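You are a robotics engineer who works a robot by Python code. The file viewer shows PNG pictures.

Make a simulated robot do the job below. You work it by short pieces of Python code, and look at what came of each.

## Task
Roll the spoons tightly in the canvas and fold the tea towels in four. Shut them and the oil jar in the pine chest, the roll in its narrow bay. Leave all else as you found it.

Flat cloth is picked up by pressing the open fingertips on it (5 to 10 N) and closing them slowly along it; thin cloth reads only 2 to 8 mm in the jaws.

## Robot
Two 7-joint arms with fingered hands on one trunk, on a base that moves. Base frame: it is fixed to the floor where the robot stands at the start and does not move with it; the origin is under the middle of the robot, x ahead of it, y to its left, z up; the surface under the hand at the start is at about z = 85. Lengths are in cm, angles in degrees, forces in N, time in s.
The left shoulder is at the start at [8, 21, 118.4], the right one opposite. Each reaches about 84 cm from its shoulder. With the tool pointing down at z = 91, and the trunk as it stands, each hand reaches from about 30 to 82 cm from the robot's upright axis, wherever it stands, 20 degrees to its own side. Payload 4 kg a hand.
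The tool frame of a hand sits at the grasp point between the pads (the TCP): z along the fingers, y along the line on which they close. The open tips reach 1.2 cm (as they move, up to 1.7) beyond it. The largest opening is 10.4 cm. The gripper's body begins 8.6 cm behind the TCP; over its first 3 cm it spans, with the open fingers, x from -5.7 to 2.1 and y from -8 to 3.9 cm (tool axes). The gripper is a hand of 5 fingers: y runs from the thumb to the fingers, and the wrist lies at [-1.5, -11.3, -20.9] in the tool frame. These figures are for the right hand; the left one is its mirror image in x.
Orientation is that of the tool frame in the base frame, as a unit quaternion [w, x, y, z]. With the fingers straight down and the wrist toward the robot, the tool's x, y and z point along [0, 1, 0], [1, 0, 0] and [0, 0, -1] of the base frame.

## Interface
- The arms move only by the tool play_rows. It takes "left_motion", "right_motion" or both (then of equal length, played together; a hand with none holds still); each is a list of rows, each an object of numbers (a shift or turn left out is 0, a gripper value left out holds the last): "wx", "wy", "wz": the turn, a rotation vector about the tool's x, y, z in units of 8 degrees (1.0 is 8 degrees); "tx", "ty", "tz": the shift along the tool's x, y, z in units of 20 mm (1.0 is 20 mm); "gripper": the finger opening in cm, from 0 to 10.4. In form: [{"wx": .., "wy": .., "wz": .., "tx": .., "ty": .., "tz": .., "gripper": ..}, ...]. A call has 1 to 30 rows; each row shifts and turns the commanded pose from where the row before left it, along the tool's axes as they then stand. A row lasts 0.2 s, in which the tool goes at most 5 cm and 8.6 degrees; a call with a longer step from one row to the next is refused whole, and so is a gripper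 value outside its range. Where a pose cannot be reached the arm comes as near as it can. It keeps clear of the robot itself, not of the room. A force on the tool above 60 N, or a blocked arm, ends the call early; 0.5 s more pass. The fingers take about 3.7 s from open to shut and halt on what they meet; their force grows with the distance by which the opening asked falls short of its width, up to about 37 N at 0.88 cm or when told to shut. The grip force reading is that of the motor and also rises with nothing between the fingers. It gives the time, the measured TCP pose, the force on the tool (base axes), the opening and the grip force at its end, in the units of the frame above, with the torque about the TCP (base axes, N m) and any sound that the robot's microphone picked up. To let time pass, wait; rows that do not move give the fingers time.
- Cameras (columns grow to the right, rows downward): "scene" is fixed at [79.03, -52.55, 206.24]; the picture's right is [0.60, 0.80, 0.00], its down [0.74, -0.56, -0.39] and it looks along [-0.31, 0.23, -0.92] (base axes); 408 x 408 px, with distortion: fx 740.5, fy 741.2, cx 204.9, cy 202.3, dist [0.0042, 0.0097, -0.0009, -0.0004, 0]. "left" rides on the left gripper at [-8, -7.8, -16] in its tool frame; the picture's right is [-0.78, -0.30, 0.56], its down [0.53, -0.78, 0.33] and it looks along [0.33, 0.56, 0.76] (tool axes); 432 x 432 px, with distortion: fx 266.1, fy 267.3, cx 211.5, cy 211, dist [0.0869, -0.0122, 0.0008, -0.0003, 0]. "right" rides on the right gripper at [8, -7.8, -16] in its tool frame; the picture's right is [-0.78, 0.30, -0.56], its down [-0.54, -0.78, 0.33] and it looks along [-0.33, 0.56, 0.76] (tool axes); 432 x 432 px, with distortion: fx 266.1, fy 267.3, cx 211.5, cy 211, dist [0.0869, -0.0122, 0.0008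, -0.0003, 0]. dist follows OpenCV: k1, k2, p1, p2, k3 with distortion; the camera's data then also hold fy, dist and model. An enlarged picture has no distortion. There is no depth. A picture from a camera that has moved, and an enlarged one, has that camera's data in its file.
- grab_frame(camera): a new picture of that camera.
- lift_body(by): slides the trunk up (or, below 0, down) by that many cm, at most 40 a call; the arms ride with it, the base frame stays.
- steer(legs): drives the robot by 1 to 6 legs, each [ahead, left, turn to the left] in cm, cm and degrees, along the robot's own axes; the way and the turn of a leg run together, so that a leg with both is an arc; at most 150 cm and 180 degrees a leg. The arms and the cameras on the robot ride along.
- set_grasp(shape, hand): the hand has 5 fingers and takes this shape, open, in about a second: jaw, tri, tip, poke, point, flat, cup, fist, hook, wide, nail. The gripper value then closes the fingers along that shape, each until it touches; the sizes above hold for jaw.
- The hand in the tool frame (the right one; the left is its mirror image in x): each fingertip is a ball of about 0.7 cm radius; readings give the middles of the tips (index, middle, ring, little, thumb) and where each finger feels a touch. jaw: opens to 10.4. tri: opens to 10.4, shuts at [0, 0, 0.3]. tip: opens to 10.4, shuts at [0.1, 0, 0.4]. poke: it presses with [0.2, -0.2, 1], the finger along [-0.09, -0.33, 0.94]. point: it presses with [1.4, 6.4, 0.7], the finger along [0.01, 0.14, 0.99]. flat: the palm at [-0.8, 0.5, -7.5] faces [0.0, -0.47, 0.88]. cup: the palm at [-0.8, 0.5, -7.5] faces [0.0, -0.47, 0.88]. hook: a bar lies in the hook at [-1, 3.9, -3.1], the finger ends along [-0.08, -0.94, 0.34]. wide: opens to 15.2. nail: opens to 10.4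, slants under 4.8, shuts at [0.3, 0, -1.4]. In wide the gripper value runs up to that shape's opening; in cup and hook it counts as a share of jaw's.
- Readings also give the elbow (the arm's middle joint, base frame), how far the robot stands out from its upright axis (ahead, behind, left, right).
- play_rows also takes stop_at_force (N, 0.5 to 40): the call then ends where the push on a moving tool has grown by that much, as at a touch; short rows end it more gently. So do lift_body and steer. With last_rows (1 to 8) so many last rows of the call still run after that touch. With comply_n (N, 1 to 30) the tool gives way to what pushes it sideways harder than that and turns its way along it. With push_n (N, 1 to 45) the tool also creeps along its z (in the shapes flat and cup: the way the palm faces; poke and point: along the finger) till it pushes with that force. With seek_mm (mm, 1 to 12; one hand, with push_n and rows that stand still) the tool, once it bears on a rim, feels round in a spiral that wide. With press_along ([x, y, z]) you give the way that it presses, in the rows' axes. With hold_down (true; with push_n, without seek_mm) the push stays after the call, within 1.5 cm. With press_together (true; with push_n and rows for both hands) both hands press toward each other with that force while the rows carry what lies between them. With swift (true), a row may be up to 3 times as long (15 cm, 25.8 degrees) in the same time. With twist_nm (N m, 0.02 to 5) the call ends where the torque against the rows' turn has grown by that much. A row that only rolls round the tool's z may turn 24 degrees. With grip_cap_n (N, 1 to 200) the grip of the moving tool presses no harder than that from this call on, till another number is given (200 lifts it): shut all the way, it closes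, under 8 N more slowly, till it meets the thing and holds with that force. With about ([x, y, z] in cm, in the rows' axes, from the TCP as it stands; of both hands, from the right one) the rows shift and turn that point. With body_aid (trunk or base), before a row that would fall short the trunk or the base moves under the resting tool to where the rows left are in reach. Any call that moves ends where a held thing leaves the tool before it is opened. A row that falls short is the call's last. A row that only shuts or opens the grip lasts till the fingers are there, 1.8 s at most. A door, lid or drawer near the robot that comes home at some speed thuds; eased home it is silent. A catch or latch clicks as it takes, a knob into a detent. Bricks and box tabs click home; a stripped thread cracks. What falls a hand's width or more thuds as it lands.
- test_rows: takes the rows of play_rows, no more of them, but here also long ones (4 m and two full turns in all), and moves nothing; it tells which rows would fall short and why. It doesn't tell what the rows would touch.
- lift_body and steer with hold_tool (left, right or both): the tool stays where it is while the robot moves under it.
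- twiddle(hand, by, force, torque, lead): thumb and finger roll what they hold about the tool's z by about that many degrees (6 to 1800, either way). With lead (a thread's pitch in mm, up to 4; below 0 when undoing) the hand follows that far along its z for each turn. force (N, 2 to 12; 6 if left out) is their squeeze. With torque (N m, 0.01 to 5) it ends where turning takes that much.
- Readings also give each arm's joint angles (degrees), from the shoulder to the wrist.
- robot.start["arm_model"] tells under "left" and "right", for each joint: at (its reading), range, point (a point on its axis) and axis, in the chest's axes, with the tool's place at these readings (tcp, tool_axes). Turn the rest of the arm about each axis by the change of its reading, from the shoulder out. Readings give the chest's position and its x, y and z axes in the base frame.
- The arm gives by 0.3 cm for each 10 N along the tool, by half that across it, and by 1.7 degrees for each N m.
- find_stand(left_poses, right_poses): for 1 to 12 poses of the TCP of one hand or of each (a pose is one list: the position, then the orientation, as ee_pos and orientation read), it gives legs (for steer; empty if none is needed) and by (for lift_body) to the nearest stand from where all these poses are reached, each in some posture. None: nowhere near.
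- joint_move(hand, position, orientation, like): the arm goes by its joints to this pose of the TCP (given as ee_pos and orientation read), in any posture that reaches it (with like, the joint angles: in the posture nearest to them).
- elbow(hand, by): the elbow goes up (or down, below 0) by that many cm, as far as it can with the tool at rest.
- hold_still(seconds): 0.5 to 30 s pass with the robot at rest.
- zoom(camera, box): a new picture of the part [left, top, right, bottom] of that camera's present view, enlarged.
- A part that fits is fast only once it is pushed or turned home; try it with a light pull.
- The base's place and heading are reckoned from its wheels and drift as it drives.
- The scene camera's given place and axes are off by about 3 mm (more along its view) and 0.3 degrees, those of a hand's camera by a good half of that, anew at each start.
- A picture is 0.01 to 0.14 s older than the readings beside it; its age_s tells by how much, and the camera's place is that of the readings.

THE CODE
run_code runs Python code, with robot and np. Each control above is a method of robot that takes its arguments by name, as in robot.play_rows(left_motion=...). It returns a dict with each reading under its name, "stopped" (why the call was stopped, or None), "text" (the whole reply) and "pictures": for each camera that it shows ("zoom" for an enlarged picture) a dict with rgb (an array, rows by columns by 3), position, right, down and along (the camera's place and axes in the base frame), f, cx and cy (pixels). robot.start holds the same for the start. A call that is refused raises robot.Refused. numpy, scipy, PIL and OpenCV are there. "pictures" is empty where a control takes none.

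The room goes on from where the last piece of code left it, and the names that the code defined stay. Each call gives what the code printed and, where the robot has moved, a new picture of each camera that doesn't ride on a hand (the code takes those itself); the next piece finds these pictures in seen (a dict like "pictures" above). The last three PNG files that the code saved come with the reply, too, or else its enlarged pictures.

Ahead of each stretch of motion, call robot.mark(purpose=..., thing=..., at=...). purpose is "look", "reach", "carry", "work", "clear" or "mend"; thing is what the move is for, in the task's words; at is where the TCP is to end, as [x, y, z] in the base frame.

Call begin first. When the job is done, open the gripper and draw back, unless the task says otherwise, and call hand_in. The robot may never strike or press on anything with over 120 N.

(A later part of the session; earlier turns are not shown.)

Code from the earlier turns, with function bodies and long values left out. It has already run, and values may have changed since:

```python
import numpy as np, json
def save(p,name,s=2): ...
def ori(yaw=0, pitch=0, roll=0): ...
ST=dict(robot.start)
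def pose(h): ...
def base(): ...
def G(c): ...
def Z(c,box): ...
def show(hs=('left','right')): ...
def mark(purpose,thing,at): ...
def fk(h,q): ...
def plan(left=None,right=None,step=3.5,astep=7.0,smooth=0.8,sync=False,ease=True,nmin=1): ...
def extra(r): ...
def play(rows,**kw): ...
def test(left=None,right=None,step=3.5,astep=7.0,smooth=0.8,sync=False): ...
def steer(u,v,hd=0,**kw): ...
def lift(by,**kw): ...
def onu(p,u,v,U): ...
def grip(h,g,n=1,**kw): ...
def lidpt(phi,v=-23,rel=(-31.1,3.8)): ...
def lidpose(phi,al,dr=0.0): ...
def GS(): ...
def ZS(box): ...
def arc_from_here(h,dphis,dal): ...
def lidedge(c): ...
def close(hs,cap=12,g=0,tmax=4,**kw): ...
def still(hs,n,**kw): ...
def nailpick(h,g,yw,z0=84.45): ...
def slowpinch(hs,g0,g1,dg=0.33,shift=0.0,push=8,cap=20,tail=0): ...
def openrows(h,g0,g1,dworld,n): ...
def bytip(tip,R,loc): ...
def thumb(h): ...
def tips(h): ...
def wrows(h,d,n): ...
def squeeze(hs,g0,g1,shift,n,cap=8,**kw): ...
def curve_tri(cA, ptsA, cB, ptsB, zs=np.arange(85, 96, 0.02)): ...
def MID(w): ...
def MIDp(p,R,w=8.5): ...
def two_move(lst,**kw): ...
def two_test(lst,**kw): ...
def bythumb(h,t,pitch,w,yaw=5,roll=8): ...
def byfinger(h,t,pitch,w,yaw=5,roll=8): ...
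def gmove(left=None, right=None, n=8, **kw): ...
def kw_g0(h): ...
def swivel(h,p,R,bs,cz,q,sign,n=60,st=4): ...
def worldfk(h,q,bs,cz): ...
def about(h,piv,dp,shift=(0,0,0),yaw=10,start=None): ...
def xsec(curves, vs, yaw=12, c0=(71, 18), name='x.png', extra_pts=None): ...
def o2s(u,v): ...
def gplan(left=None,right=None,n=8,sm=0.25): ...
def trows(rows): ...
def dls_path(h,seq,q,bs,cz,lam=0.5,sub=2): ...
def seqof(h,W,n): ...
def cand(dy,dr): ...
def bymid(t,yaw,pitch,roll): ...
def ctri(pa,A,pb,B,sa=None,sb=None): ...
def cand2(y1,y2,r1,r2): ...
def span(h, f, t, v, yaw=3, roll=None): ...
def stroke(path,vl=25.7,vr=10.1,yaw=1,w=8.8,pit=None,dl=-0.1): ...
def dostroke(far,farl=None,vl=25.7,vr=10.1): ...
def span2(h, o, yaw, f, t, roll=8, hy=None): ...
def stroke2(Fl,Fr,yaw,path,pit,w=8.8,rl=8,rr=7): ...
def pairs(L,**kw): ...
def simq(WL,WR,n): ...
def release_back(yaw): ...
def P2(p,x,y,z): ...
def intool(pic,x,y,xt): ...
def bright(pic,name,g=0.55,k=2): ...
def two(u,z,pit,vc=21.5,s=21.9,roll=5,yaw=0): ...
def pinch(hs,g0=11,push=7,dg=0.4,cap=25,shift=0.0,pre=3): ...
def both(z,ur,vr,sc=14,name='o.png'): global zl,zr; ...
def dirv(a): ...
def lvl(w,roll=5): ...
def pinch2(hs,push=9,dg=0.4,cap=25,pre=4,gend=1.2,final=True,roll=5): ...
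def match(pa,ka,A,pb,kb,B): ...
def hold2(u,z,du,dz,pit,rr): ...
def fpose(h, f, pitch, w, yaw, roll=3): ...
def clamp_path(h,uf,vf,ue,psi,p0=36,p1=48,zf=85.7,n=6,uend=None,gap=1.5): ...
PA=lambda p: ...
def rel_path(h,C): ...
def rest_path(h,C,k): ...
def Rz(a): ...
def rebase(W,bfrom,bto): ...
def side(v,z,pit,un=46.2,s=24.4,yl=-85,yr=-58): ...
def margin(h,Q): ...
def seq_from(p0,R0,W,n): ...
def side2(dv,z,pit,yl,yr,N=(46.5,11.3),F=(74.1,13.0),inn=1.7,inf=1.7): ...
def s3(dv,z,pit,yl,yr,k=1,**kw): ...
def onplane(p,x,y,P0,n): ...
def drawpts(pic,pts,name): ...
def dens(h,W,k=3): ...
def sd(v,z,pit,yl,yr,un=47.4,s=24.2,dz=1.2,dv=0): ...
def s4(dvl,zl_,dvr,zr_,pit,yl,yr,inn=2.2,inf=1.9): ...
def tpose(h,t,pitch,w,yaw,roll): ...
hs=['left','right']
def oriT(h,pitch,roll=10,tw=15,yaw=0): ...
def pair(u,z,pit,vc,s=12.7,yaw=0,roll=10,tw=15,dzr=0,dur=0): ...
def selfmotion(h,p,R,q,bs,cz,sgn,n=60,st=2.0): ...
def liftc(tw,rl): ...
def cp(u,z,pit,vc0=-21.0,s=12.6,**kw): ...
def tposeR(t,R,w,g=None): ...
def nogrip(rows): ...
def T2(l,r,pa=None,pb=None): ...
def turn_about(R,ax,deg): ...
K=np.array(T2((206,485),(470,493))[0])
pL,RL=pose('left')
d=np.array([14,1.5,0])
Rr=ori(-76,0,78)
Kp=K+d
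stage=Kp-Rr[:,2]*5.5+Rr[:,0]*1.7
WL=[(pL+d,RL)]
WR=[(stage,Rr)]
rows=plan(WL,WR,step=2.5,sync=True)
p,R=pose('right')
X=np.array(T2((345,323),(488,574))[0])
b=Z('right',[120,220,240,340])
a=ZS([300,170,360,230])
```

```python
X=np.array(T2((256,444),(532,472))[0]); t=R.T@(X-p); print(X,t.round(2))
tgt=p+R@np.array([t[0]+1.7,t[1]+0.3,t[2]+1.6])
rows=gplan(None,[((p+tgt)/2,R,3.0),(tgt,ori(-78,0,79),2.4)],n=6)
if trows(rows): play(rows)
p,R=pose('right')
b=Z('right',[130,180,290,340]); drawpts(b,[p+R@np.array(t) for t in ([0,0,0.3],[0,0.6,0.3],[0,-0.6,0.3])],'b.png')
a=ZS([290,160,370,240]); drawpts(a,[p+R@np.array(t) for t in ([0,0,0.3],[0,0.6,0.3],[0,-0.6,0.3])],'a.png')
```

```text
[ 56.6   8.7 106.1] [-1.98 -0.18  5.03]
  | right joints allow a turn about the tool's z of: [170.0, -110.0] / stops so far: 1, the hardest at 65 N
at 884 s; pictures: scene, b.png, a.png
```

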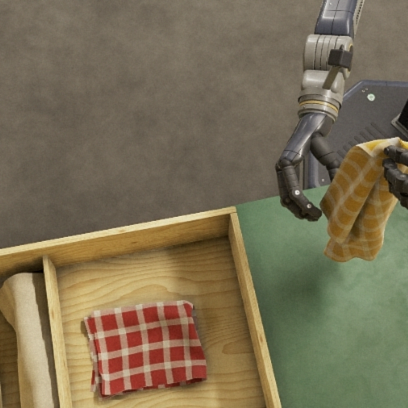

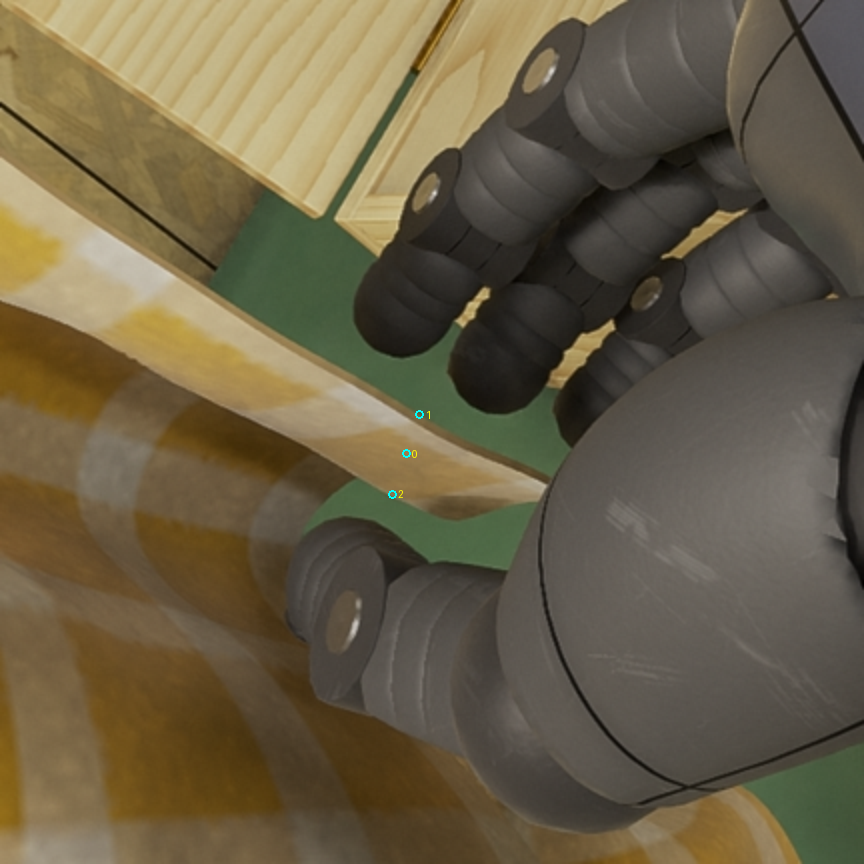

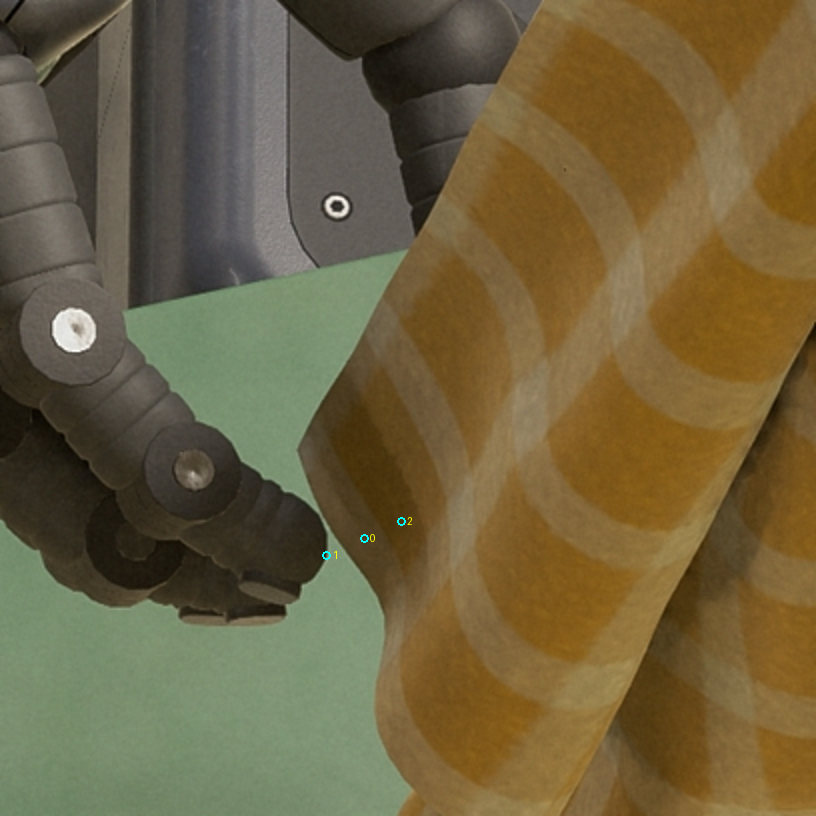

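```python
mark('work','yellow tea towel: clamp the second corner',tgt)
close('right',15,0,0)
show(['right'])
b=Z('right',[130,180,290,340]); save(b,'b.png')
WR=[(np.array([52,10,113.]),ori(-72,4,55)),(np.array([50.5,11,121.]),ori(-66,10,28)),(np.array([54,12,128.]),ori(-55,20,8))]
WL=[(np.array([68,13,123.]),ori(-64,18,-62)),(np.array([69,14,115.]),ori(-66,10,-64)),(np.array([64,14,109.5]),ori(-68,0,-68))]
simq(WL,WR,18)
print([round(np.linalg.norm(x[0]-y[0]),1) for x,y in zip(seqof('left',WL,9),seqof('right',WR,9))])
rows=plan(WL,WR,step=3.0,sync=True); print(trows(rows))
```

```text
| right joints allow a turn about the tool's z of: [170.0, -110.0] / stops so far: 1, the hardest at 65 N
right p [ 58.59   8.86 107.39] ypr [-78.   -0.1  78.9] F [-4.7  0.7 -0.5] w 0.0 gf 14.9 elb [ 10.  30. 104.] J [-12.2, 21.2, -20.0, 78.3, 21.9, -17.5, 68.5]
base [ 19.52  54.59 -62.22] chest z 132.47 t 886.3 stopped None
left
[[ 57.  56. -49.  76. 106. -60.   2.]
 [ 57.  52. -52.  66. 108. -66.  -4.]
 [ 57.  46. -57.  68. 105. -66.   2.]]
right
[[ -5.  26. -22.  99.  17. -58.  59.]
 [ -9.  50. -28. 100.   9. -92.  55.]
 [-15.  68. -36.  90.   6. -99.  45.]]
[np.float64(19.7), np.float64(18.5), np.float64(19.1), np.float64(17.7), np.float64(17.9), np.float64(19.7), np.float64(18.9), np.float64(19.4), np.float64(21.1)]
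True
at 887 s; pictures: scene, b.png
```

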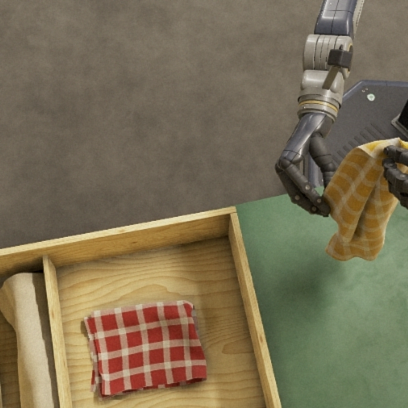

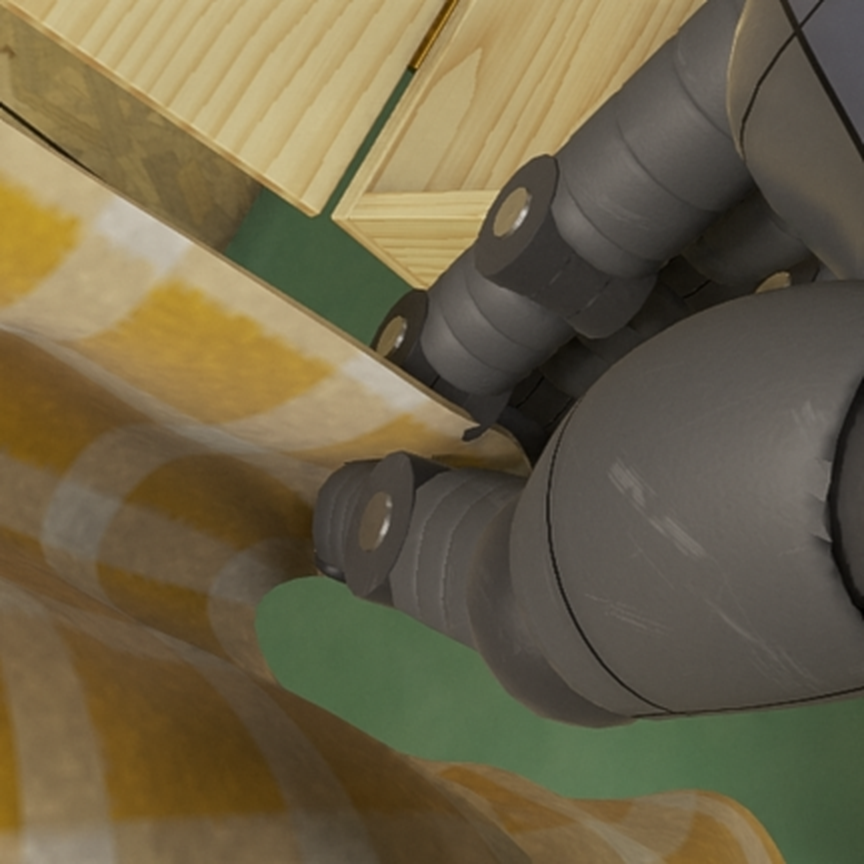

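```python
mark('carry','yellow tea towel: hang it from the second corner',WR[-1][0])
play(rows)
save(G('right'),'c.png')
p,R=pose('left')
W=[(p,R,1.6),(p+np.array([0.6,0,-0.3]),R,2.8),(p+np.array([3,0.8,-0.8]),R,3.6),(p+np.array([6,1.5,0]),R,3.6)]
mark('clear','yellow tea towel',W[-1][0])
rows=gplan(W,None,n=8)
if trows(rows): play(rows); robot.hold_still(seconds=1.0)
show(hs)
b=Z('left',[150,100,432,382]); save(b,'b.png')
a=ZS([258,100,408,300]); save(a,'a.png')
```

```text
| left joints allow a turn about the tool's z of: [70.0, -130.0] / right joints allow a turn about the tool's z of: [100.0, -160.0] / stops so far: 1, the hardest at 65 N
  | left joints allow a turn about the tool's z of: [50.0, -120.0] / stops so far: 1, the hardest at 65 N
left p [ 69.97  15.53 109.4 ] ypr [-68.1  -0.  -67.7] F [2.  3.5 2.2] w 3.39 gf 0.1 elb [ 65.  57. 113.] J [56.2, 52.1, -53.5, 56.2, 110.0, -73.0, -5.4]
right p [ 53.87  11.95 128.04] ypr [-54.9  20.1   8.3] F [0.3 1.4 0.3] w 0.0 gf 15.2 elb [ 22.  17. 120.] J [-14.5, 68.5, -36.3, 91.4, 6.8, -99.8, 46.1]
base [ 19.52  54.59 -62.22] chest z 132.52 t 894.2 stopped None
at 896 s; pictures: scene, c.png, b.png, a.png
```

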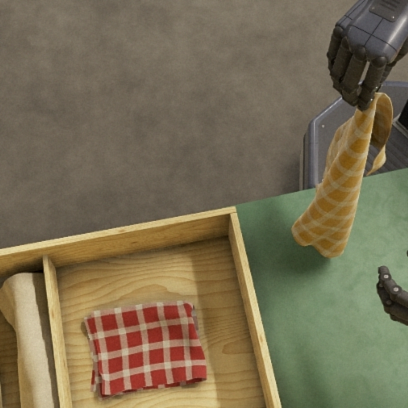

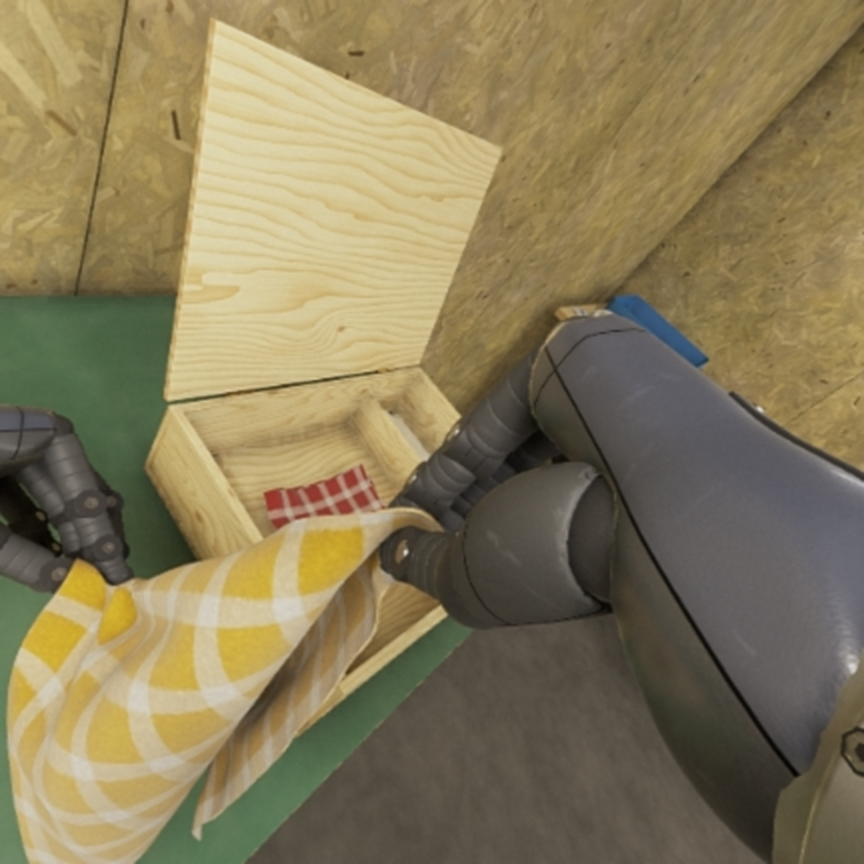

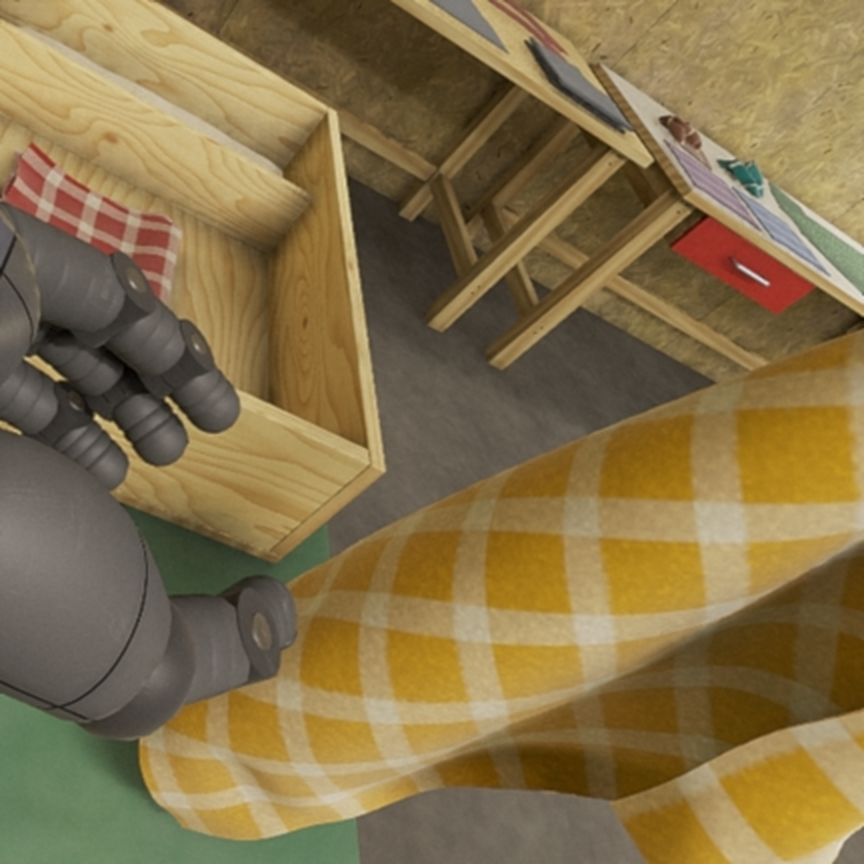

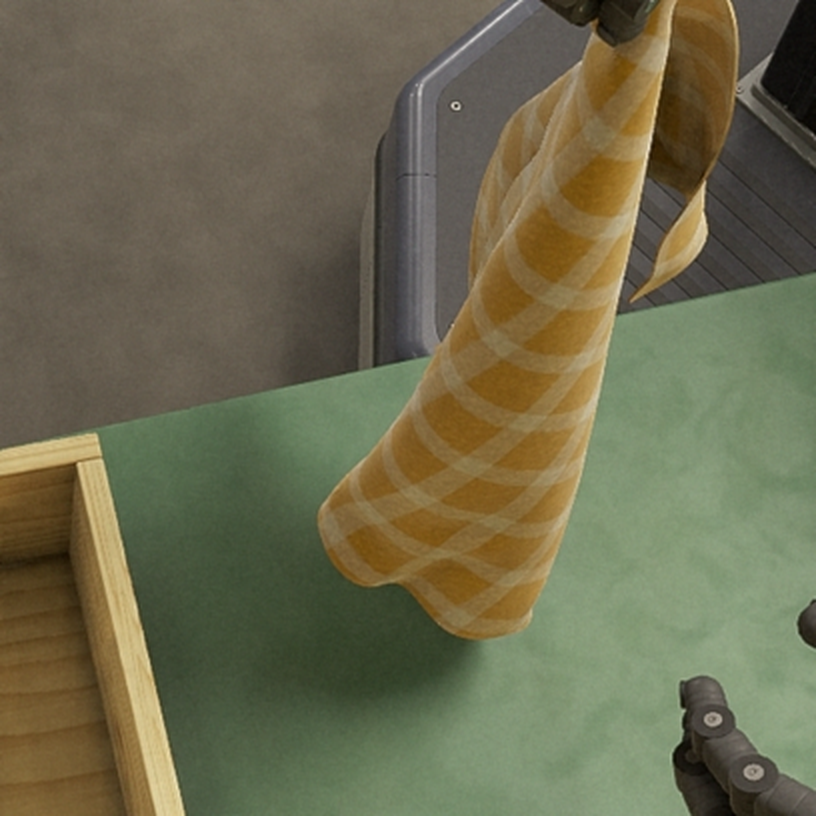

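```python
b=Z('left',[242,242,432,432]); save(b,'b.png')
a=ZS([328,80,408,200]); save(a,'a.png')
c=Z('right',[0,230,215,432]); save(c,'c.png')
```

```text
at 898 s; pictures: b.png, a.png, c.png
```

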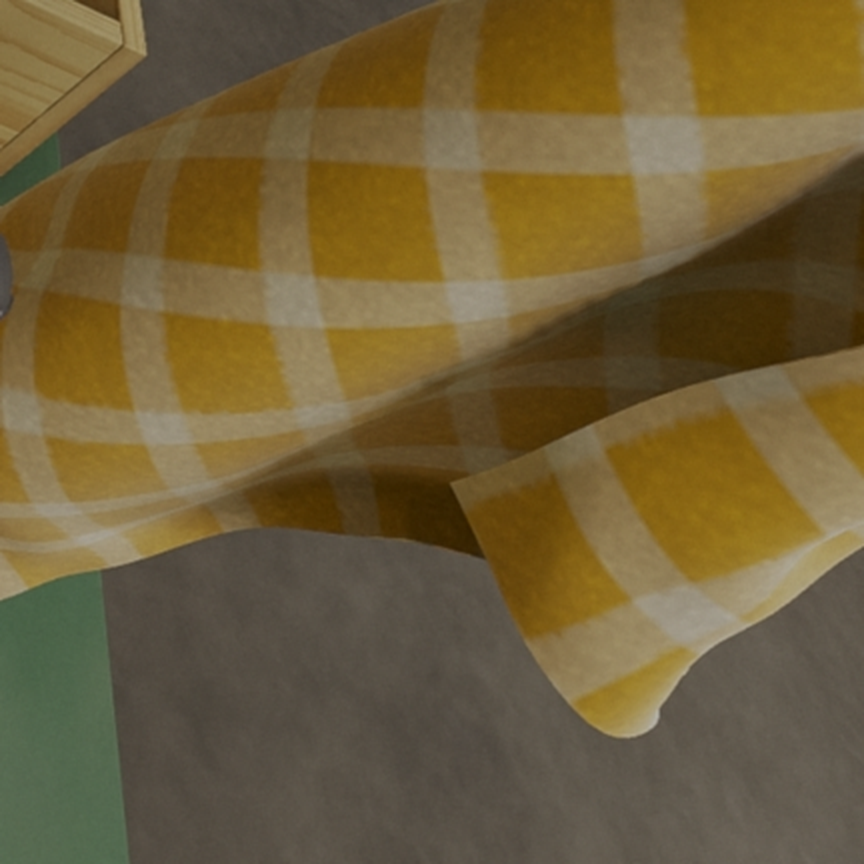

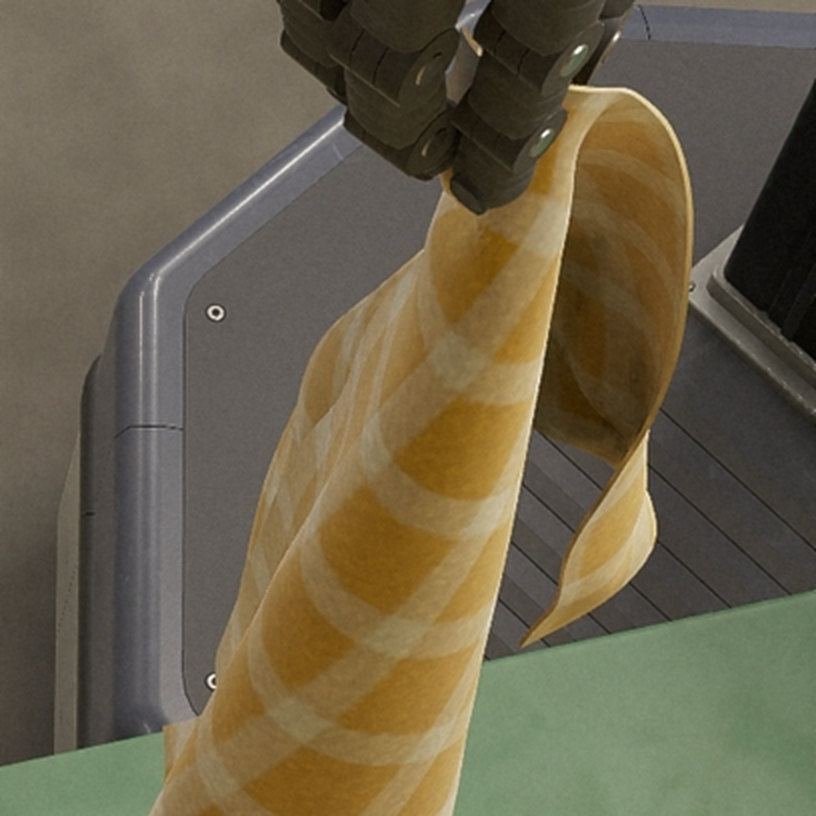

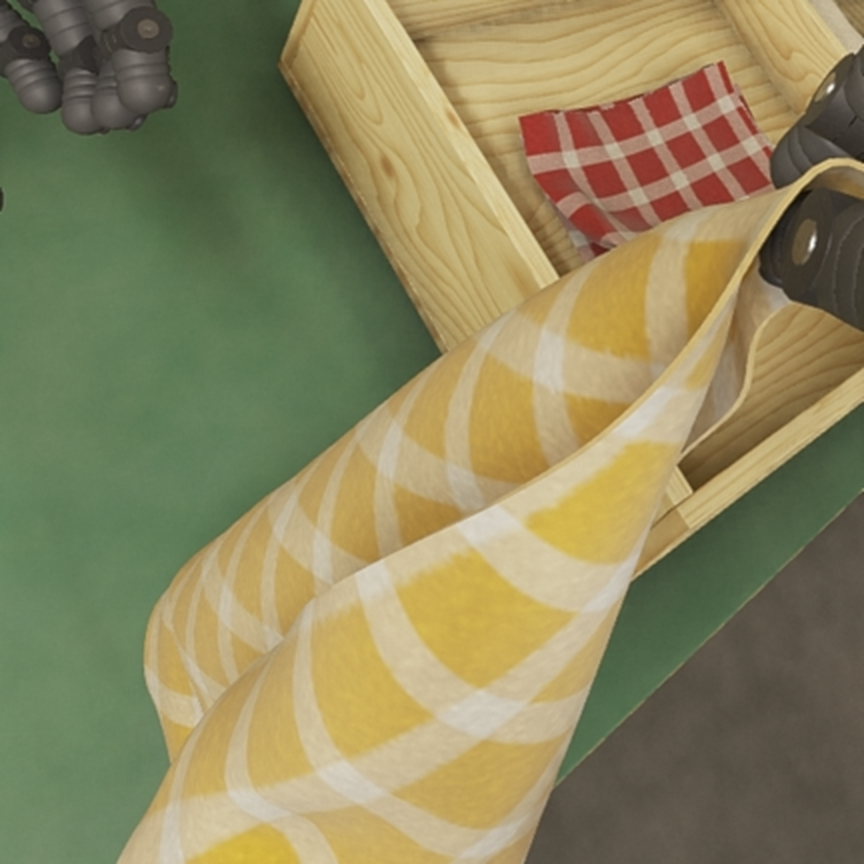

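```python
K=np.array(T2((522,646),(450,484))[0]); print('K1',T2((522,646),(450,484)))
print('hem',T2((560,600),(570,437)),T2((590,520),(750,372)))
print('side',T2((640,570),(548,668)),T2((657,530),(620,738)))
print('cross',T2((625,560),(685,615)))
```

```text
K1 ([54.4, 16.9, 106.1], 0.44)
hem ([54.7, 17.0, 109.0], 0.39) ([54.4, 17.0, 112.4], 0.36)
side ([53.2, 19.9, 106.1], 0.44) ([52.3, 20.8, 106.2], 0.21)
cross ([53.5, 19.3, 108.7], 0.2)
at 898 s; pictures: none, as the robot has not moved
```

```python
for yaw,pit,rol in ((-25,15,-35),(-25,25,-35),(-10,25,-35),(-25,25,-50)):
    WR=[(np.array([54,12,127.]),ori(yaw,pit,rol))]
    Q=dls_path('right',seqof('right',WR,12),ST['right_joint angles'],base(),132.5)
    rows=plan(None,WR,step=3,astep=5)
    print(yaw,pit,rol,Q[-1].round(0),trows(rows),(WR[0][0]+WR[0][1]@np.array([8,-7.8,-16])).round(0))
```

```text
-25 15 -35 [ -15.   76.  -54.   84.    7. -100.   18.] True [ 52.  30. 133.]
-25 25 -35 [-12.  72. -57.  91.  -1. -95.  25.] True [ 51.  31. 131.]
-10 25 -35 [ -4.  67. -53.  98.   9. -83.  13.] True [ 46.  29. 131.]
-25 25 -50 [ -16.   75.  -66.   86.   -9. -100.   25.] True [ 53.  31. 127.]
at 898 s; pictures: scene
```

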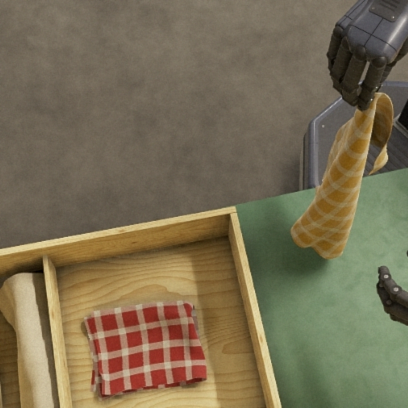

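```python
WR=[(np.array([54,12,128.]),ori(-25,15,-45))]
pL,RL=pose('left')
WL=[(np.array([67,16,107.]),ori(-74,0,-74))]
rows=plan(WL,WR,step=3,astep=5,sync=True)
mark('work','yellow tea towel: turn its corner toward the left hand',WR[0][0])
if trows(rows): play(rows); robot.hold_still(seconds=1.2)
show(hs)
b=Z('left',[170,170,432,432]); save(b,'b.png')
a=ZS([258,80,408,280]); save(a,'a.png')
```

```text
| left joints allow a turn about the tool's z of: [40.0, -110.0] / right joints allow a turn about the tool's z of: [100.0, -110.0] / stops so far: 1, the hardest at 65 N
left p [ 67.02  16.   107.05] ypr [-74.    0.2 -74.3] F [2.6 4.5 2.1] w 3.39 gf 0.0 elb [ 64.  55. 112.] J [52.5, 48.8, -51.6, 49.8, 114.4, -78.9, -11.6]
right p [ 53.99  12.02 127.96] ypr [-25.1  14.9 -45.2] F [ 1.  -0.9  1.2] w 0.0 gf 15.1 elb [ 24.  16. 126.] J [-17.4, 79.1, -59.7, 82.8, 2.3, -103.8, 17.2]
base [ 19.52  54.59 -62.22] chest z 132.57 t 901.0 stopped None
at 903 s; pictures: scene, b.png, a.png
```

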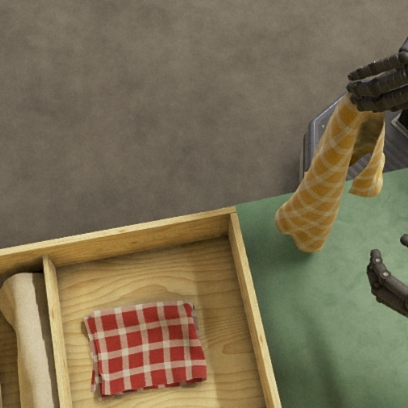

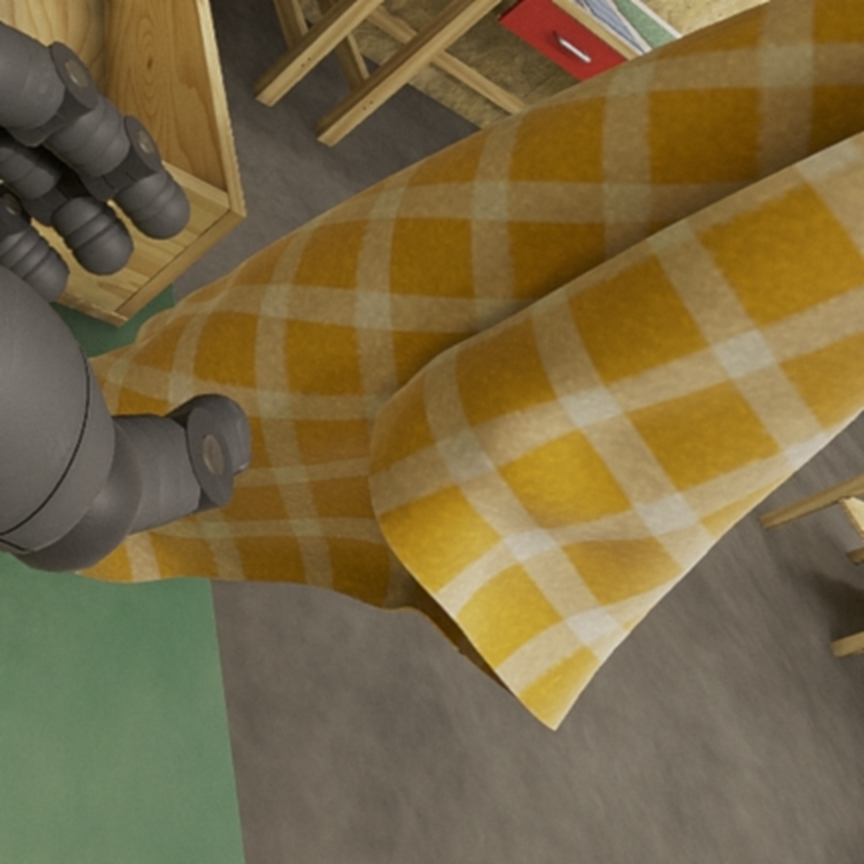

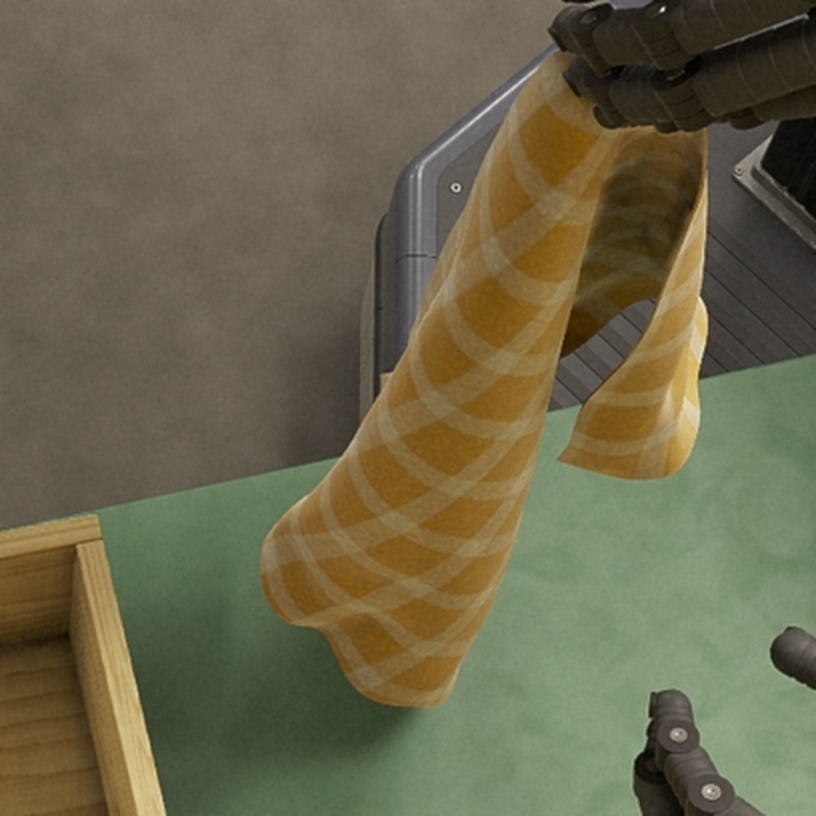

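```python
b=Z('left',[255,240,375,400]); save(b,'b.png')
a=ZS([335,140,395,210]); save(a,'a.png')
```

```text
at 904 s; pictures: b.png, a.png
```

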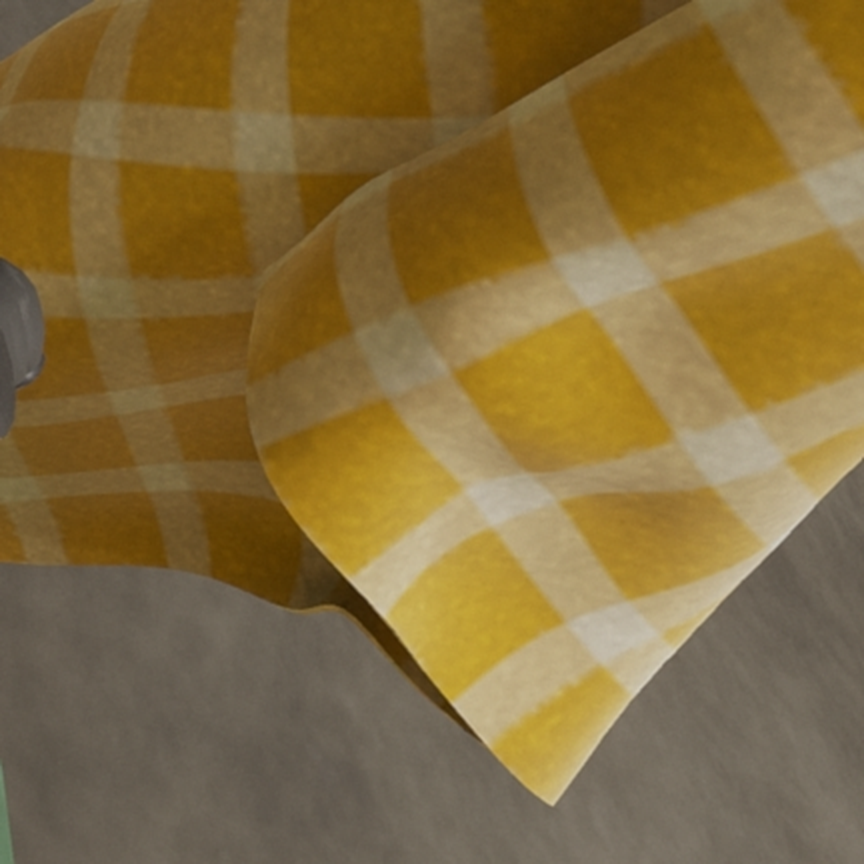

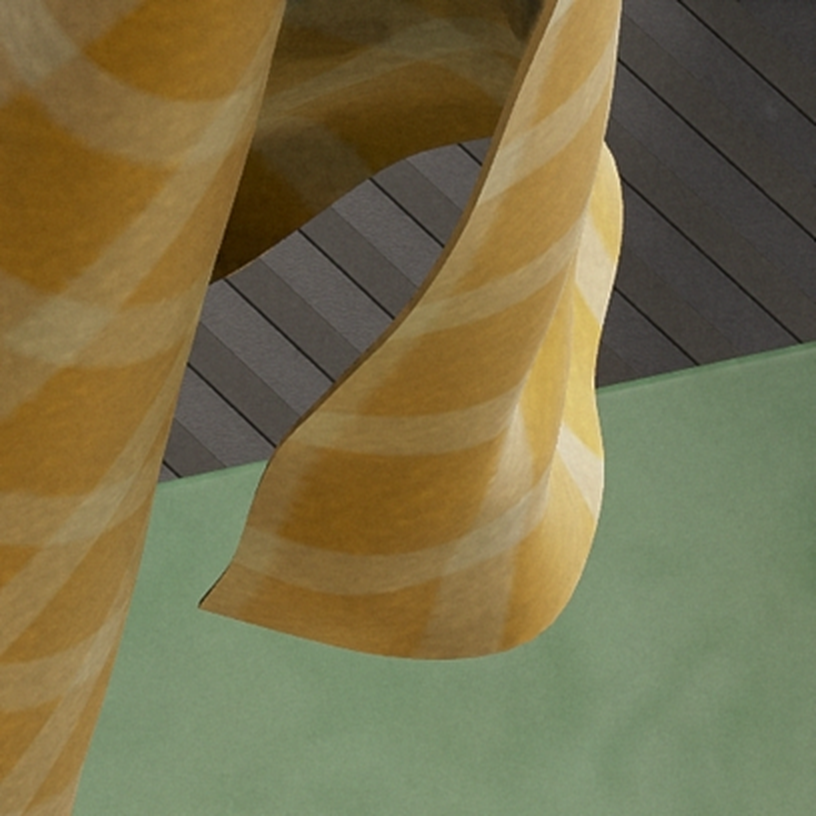

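```python
print('corner',T2((198,607),(258,292)))
print('side s1',T2((463,657),(253,415)),'side s2',T2((602,495),(372,592)),'side s3',T2((607,285),(470,720)))
print('hem s1',T2((243,545),(362,188)),'hem s2',T2((290,432),(535,95)))
print('cross11',T2((478,555),(398,352)))
for s_,l_ in (((70,525),(265,142)),((95,335),(455,135)),((30,680),(97,128))): print('cone',T2(s_,l_))
```

```text
corner ([55.4, 13.7, 103.8], 0.38)
side s1 ([57.1, 16.7, 104.2], 0.43) side s2 ([55.2, 19.1, 104.1], 0.4) side s3 ([52.0, 20.4, 103.1], 0.49)
hem s1 ([56.0, 13.5, 106.9], 0.46) hem s2 ([55.9, 13.5, 110.3], 0.33)
cross11 ([56.6, 16.5, 106.7], 0.29)
cone ([55.1, 11.6, 105.3], 1.04)
cone ([53.3, 12.1, 107.8], 0.69)
cone ([56.8, 10.8, 103.3], 1.53)
at 904 s; pictures: none, as the robot has not moved
```

```python
WR=[(np.array([54,12,124.]),ori(-8,15,-45)),(np.array([54.5,14.5,120.]),ori(2,15,-45)),(np.array([55,19,117.5]),ori(5,15,-45))]
WL=[(np.array([68,18,105.]),ori(-76,0,-74)),(np.array([68.5,20,101.]),ori(-77,0,-74)),(np.array([68.5,22,98.]),ori(-78,0,-74))]
simq(WL,WR,12)
rows=plan(WL,WR,step=2,astep=5,sync=True)
mark('work','yellow tea towel: open the fold round its corner',WR[-1][0])
if trows(rows): play(rows); robot.hold_still(seconds=0.6)
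show(hs)
b=Z('left',[170,170,432,432]); save(b,'b.png')
a=ZS([258,100,408,280]); save(a,'a.png')
```

```text
left
[[ 52.  50. -51.  42. 115. -84. -17.]
 [ 51.  49. -51.  34. 116. -87. -26.]
 [ 50.  49. -52.  27. 116. -90. -32.]]
right
[[ -6.  70. -61.  94.   8. -87.  10.]
 [ -1.  63. -66.  99.   8. -78.   7.]
 [ -4.  60. -69. 102.   4. -79.  10.]]
  | left joints allow a turn about the tool's z of: [10.0, -120.0] / right joints allow a turn about the tool's z of: [180.0, -200.0] / stops so far: 1, the hardest at 65 N
left p [68.44 22.02 97.98] ypr [-77.7   0.2 -74. ] F [1.9 4.7 1.8] w 3.39 gf 0.1 elb [ 63.  55. 112.] J [52.1, 47.8, -52.3, 30.5, 115.4, -89.4, -30.9]
right p [ 55.    19.02 117.5 ] ypr [  5.1  14.9 -45.1] F [ 1.3 -0.4  0.4] w 0.0 gf 14.7 elb [ 17.  15. 117.] J [-4.8, 60.2, -69.4, 102.5, 3.5, -79.9, 10.6]
base [ 19.52  54.59 -62.22] chest z 132.52 t 906.0 stopped None
at 907 s; pictures: scene, b.png, a.png
```

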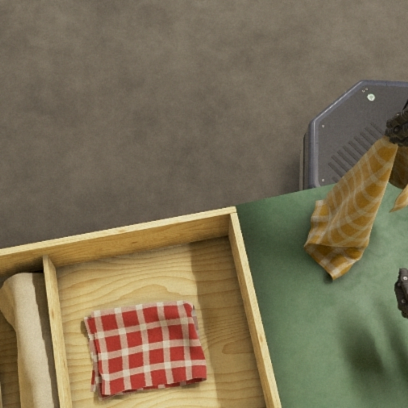

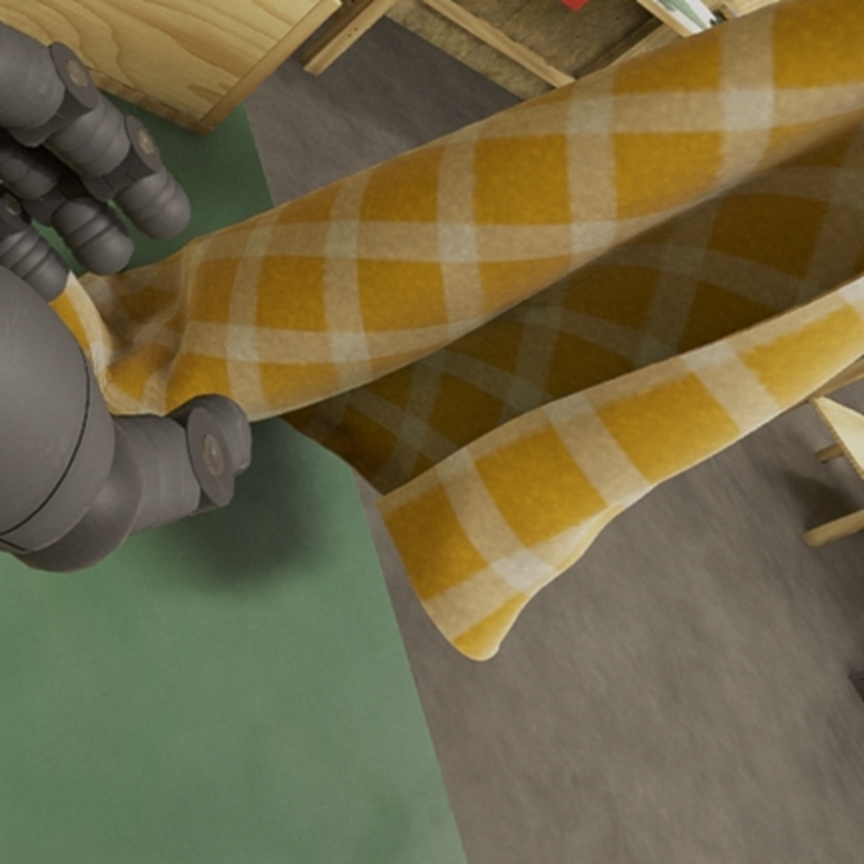

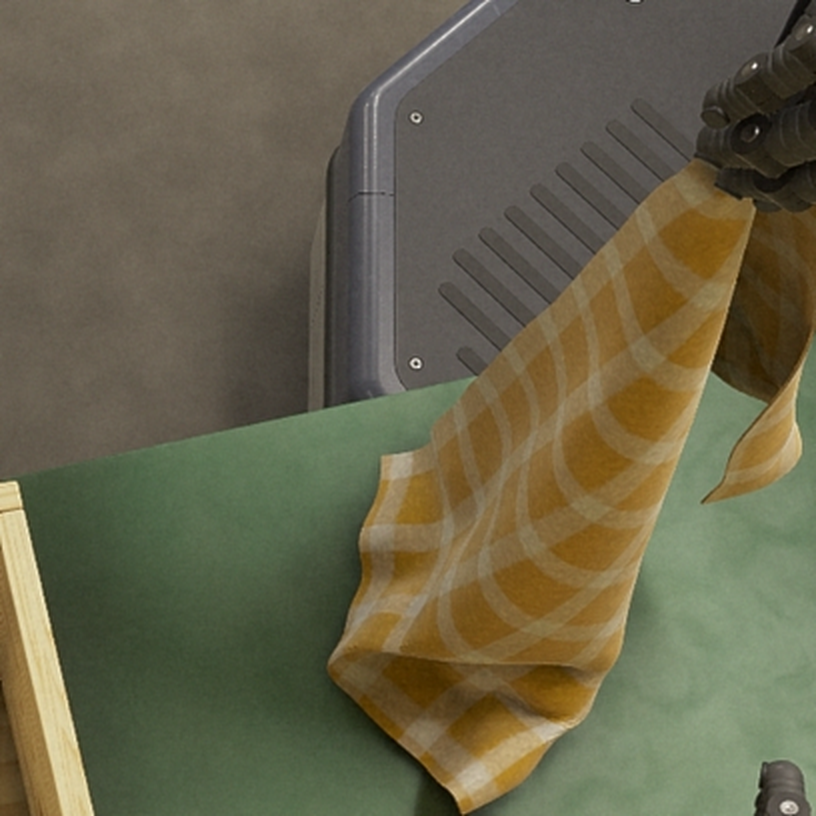

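```python
print('corner',T2((700,503),(377,503)))
print('hem s1',T2((728,472),(452,455)),'s2',T2((745,437),(565,400)))
print('side s1',T2((778,480),(437,620)),'side far',T2((802,452),(485,660)))
print('cross11',T2((778,462),(522,572)))
for s_,l_ in (((650,470),(345,345)),((610,570),(243,345)),((655,455),(465,335))): print('cone',T2(s_,l_))
b=Z('left',[250,270,370,390]); save(b,'b.png')
a=ZS([358,170,408,230]); save(a,'a.png')
```

```text
corner ([55.9, 22.3, 92.8], 0.27)
hem s1 ([56.2, 22.4, 96.2], 0.39) s2 ([56.2, 22.3, 99.7], 0.14)
side s1 ([55.6, 25.5, 93.1], 0.04) side far ([54.9, 26.6, 93.6], 0.12)
cross11 ([55.7, 25.0, 96.0], 0.39)
cone ([56.4, 19.0, 95.3], 1.81)
cone ([58.6, 17.8, 92.5], 1.36)
cone ([55.8, 19.4, 97.9], 0.55)
at 908 s; pictures: b.png, a.png
```

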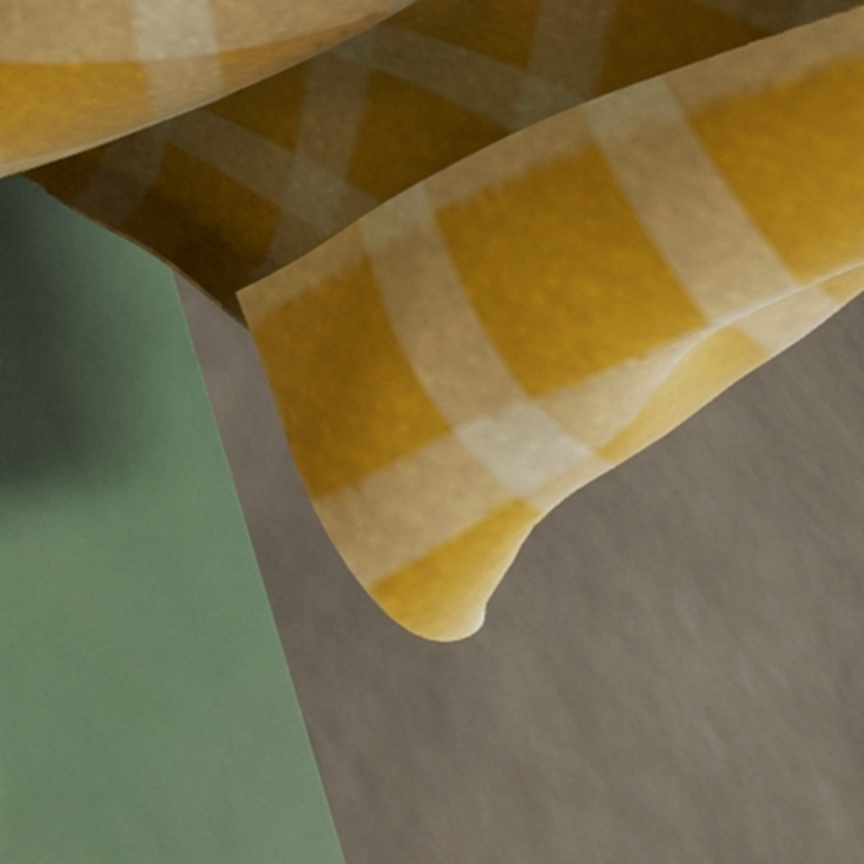

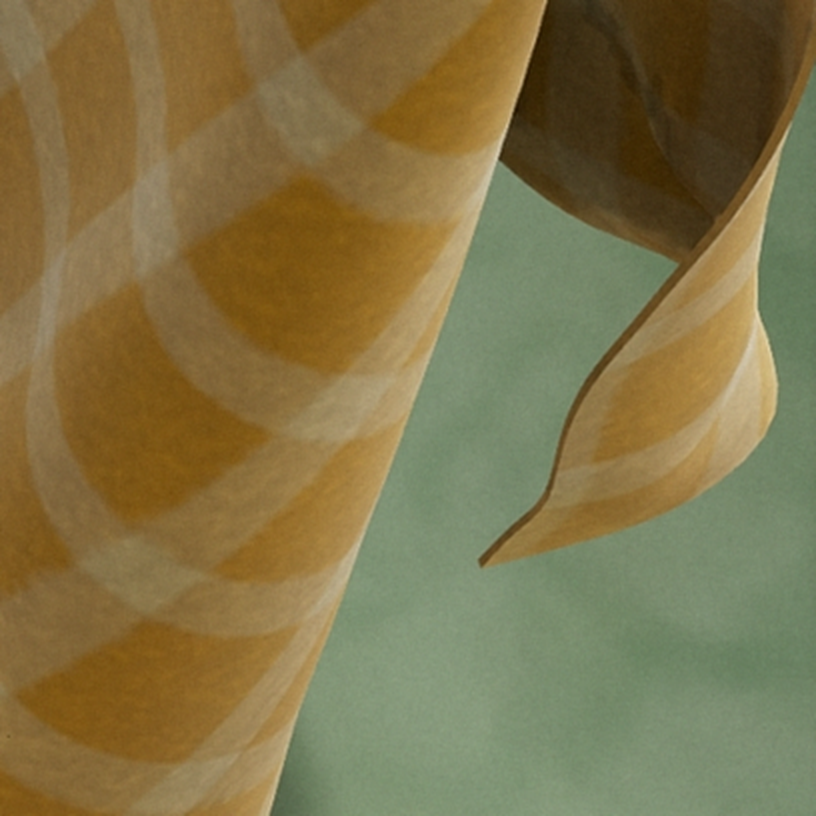

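```python
def fposeL(f,R,w,h='left'):
    return (np.array(f,float)-R@np.array([0.25 if h=='left' else -0.25,(w/2+0.7),0.38]),R,w)
Rl=ori(-108,0,-70); zf=94.3
PATHL=[fposeL((62.5,20.2,zf+1.5),ori(-96,0,-71),4.8),fposeL((58.5,20.5,zf+0.3),Rl,5.4),fposeL((55.8,20.9,zf),Rl,5.4),fposeL((54.4,22.3,zf),Rl,5.0)]
FIN=[fposeL((54.5,23.6,zf),Rl,3.3),fposeL((55.5,24.4,zf),Rl,1.6),fposeL((56.5,24.7,zf),Rl,0.3)]
for cz in (132.5,126,123):
    Q=dls_path('left',seqof('left',[w[:2] for w in PATHL+FIN],21),ST['left_joint angles'],base(),cz); print(cz,Q[:,3].min().round(0),Q[-1].round(0))
mark('reach','yellow tea towel: first corner again',FIN[-1][0])
lift(-7.5,hold_tool='both')
rows=gplan(PATHL,None,n=12)
if trows(rows): play(rows)
show(hs)
p,R=pose('left')
b=Z('left',[150,170,330,350]); drawpts(b,[p+R@np.array([0,0,0.3])],'b.png')
a=ZS([338,160,408,260]); drawpts(a,[p+R@np.array([0,0,0.3])],'a.png')
```

```text
132.5 11.0 [  42.   47.  -60.   31.  110. -101.  -41.]
126 34.0 [  50.   47.  -60.   47.  111. -102.  -28.]
123 41.0 [  51.   48.  -60.   53.  113. -102.  -23.]
  | stops so far: 1, the hardest at 65 N
  | left joints allow a turn about the tool's z of: [30.0, -140.0] / stops so far: 1, the hardest at 65 N
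left p [55.62 25.34 94.57] ypr [-108.1   -0.   -70. ] F [4.6 4.9 1.4] w 4.86 gf 0.0 elb [ 62.  56. 103.] J [51.8, 45.2, -61.3, 53.9, 110.9, -100.6, -24.2]
right p [ 55.01  18.97 117.53] ypr [  5.   14.9 -44.9] F [0.5 0.3 1.9] w 0.0 gf 15.7 elb [ 20.  14. 114.] J [-8.6, 70.5, -60.9, 101.7, 13.1, -87.2, 6.4]
base [ 19.52  54.59 -62.22] chest z 125.01 t 912.9 stopped None
at 914 s; pictures: scene, b.png, a.png
```

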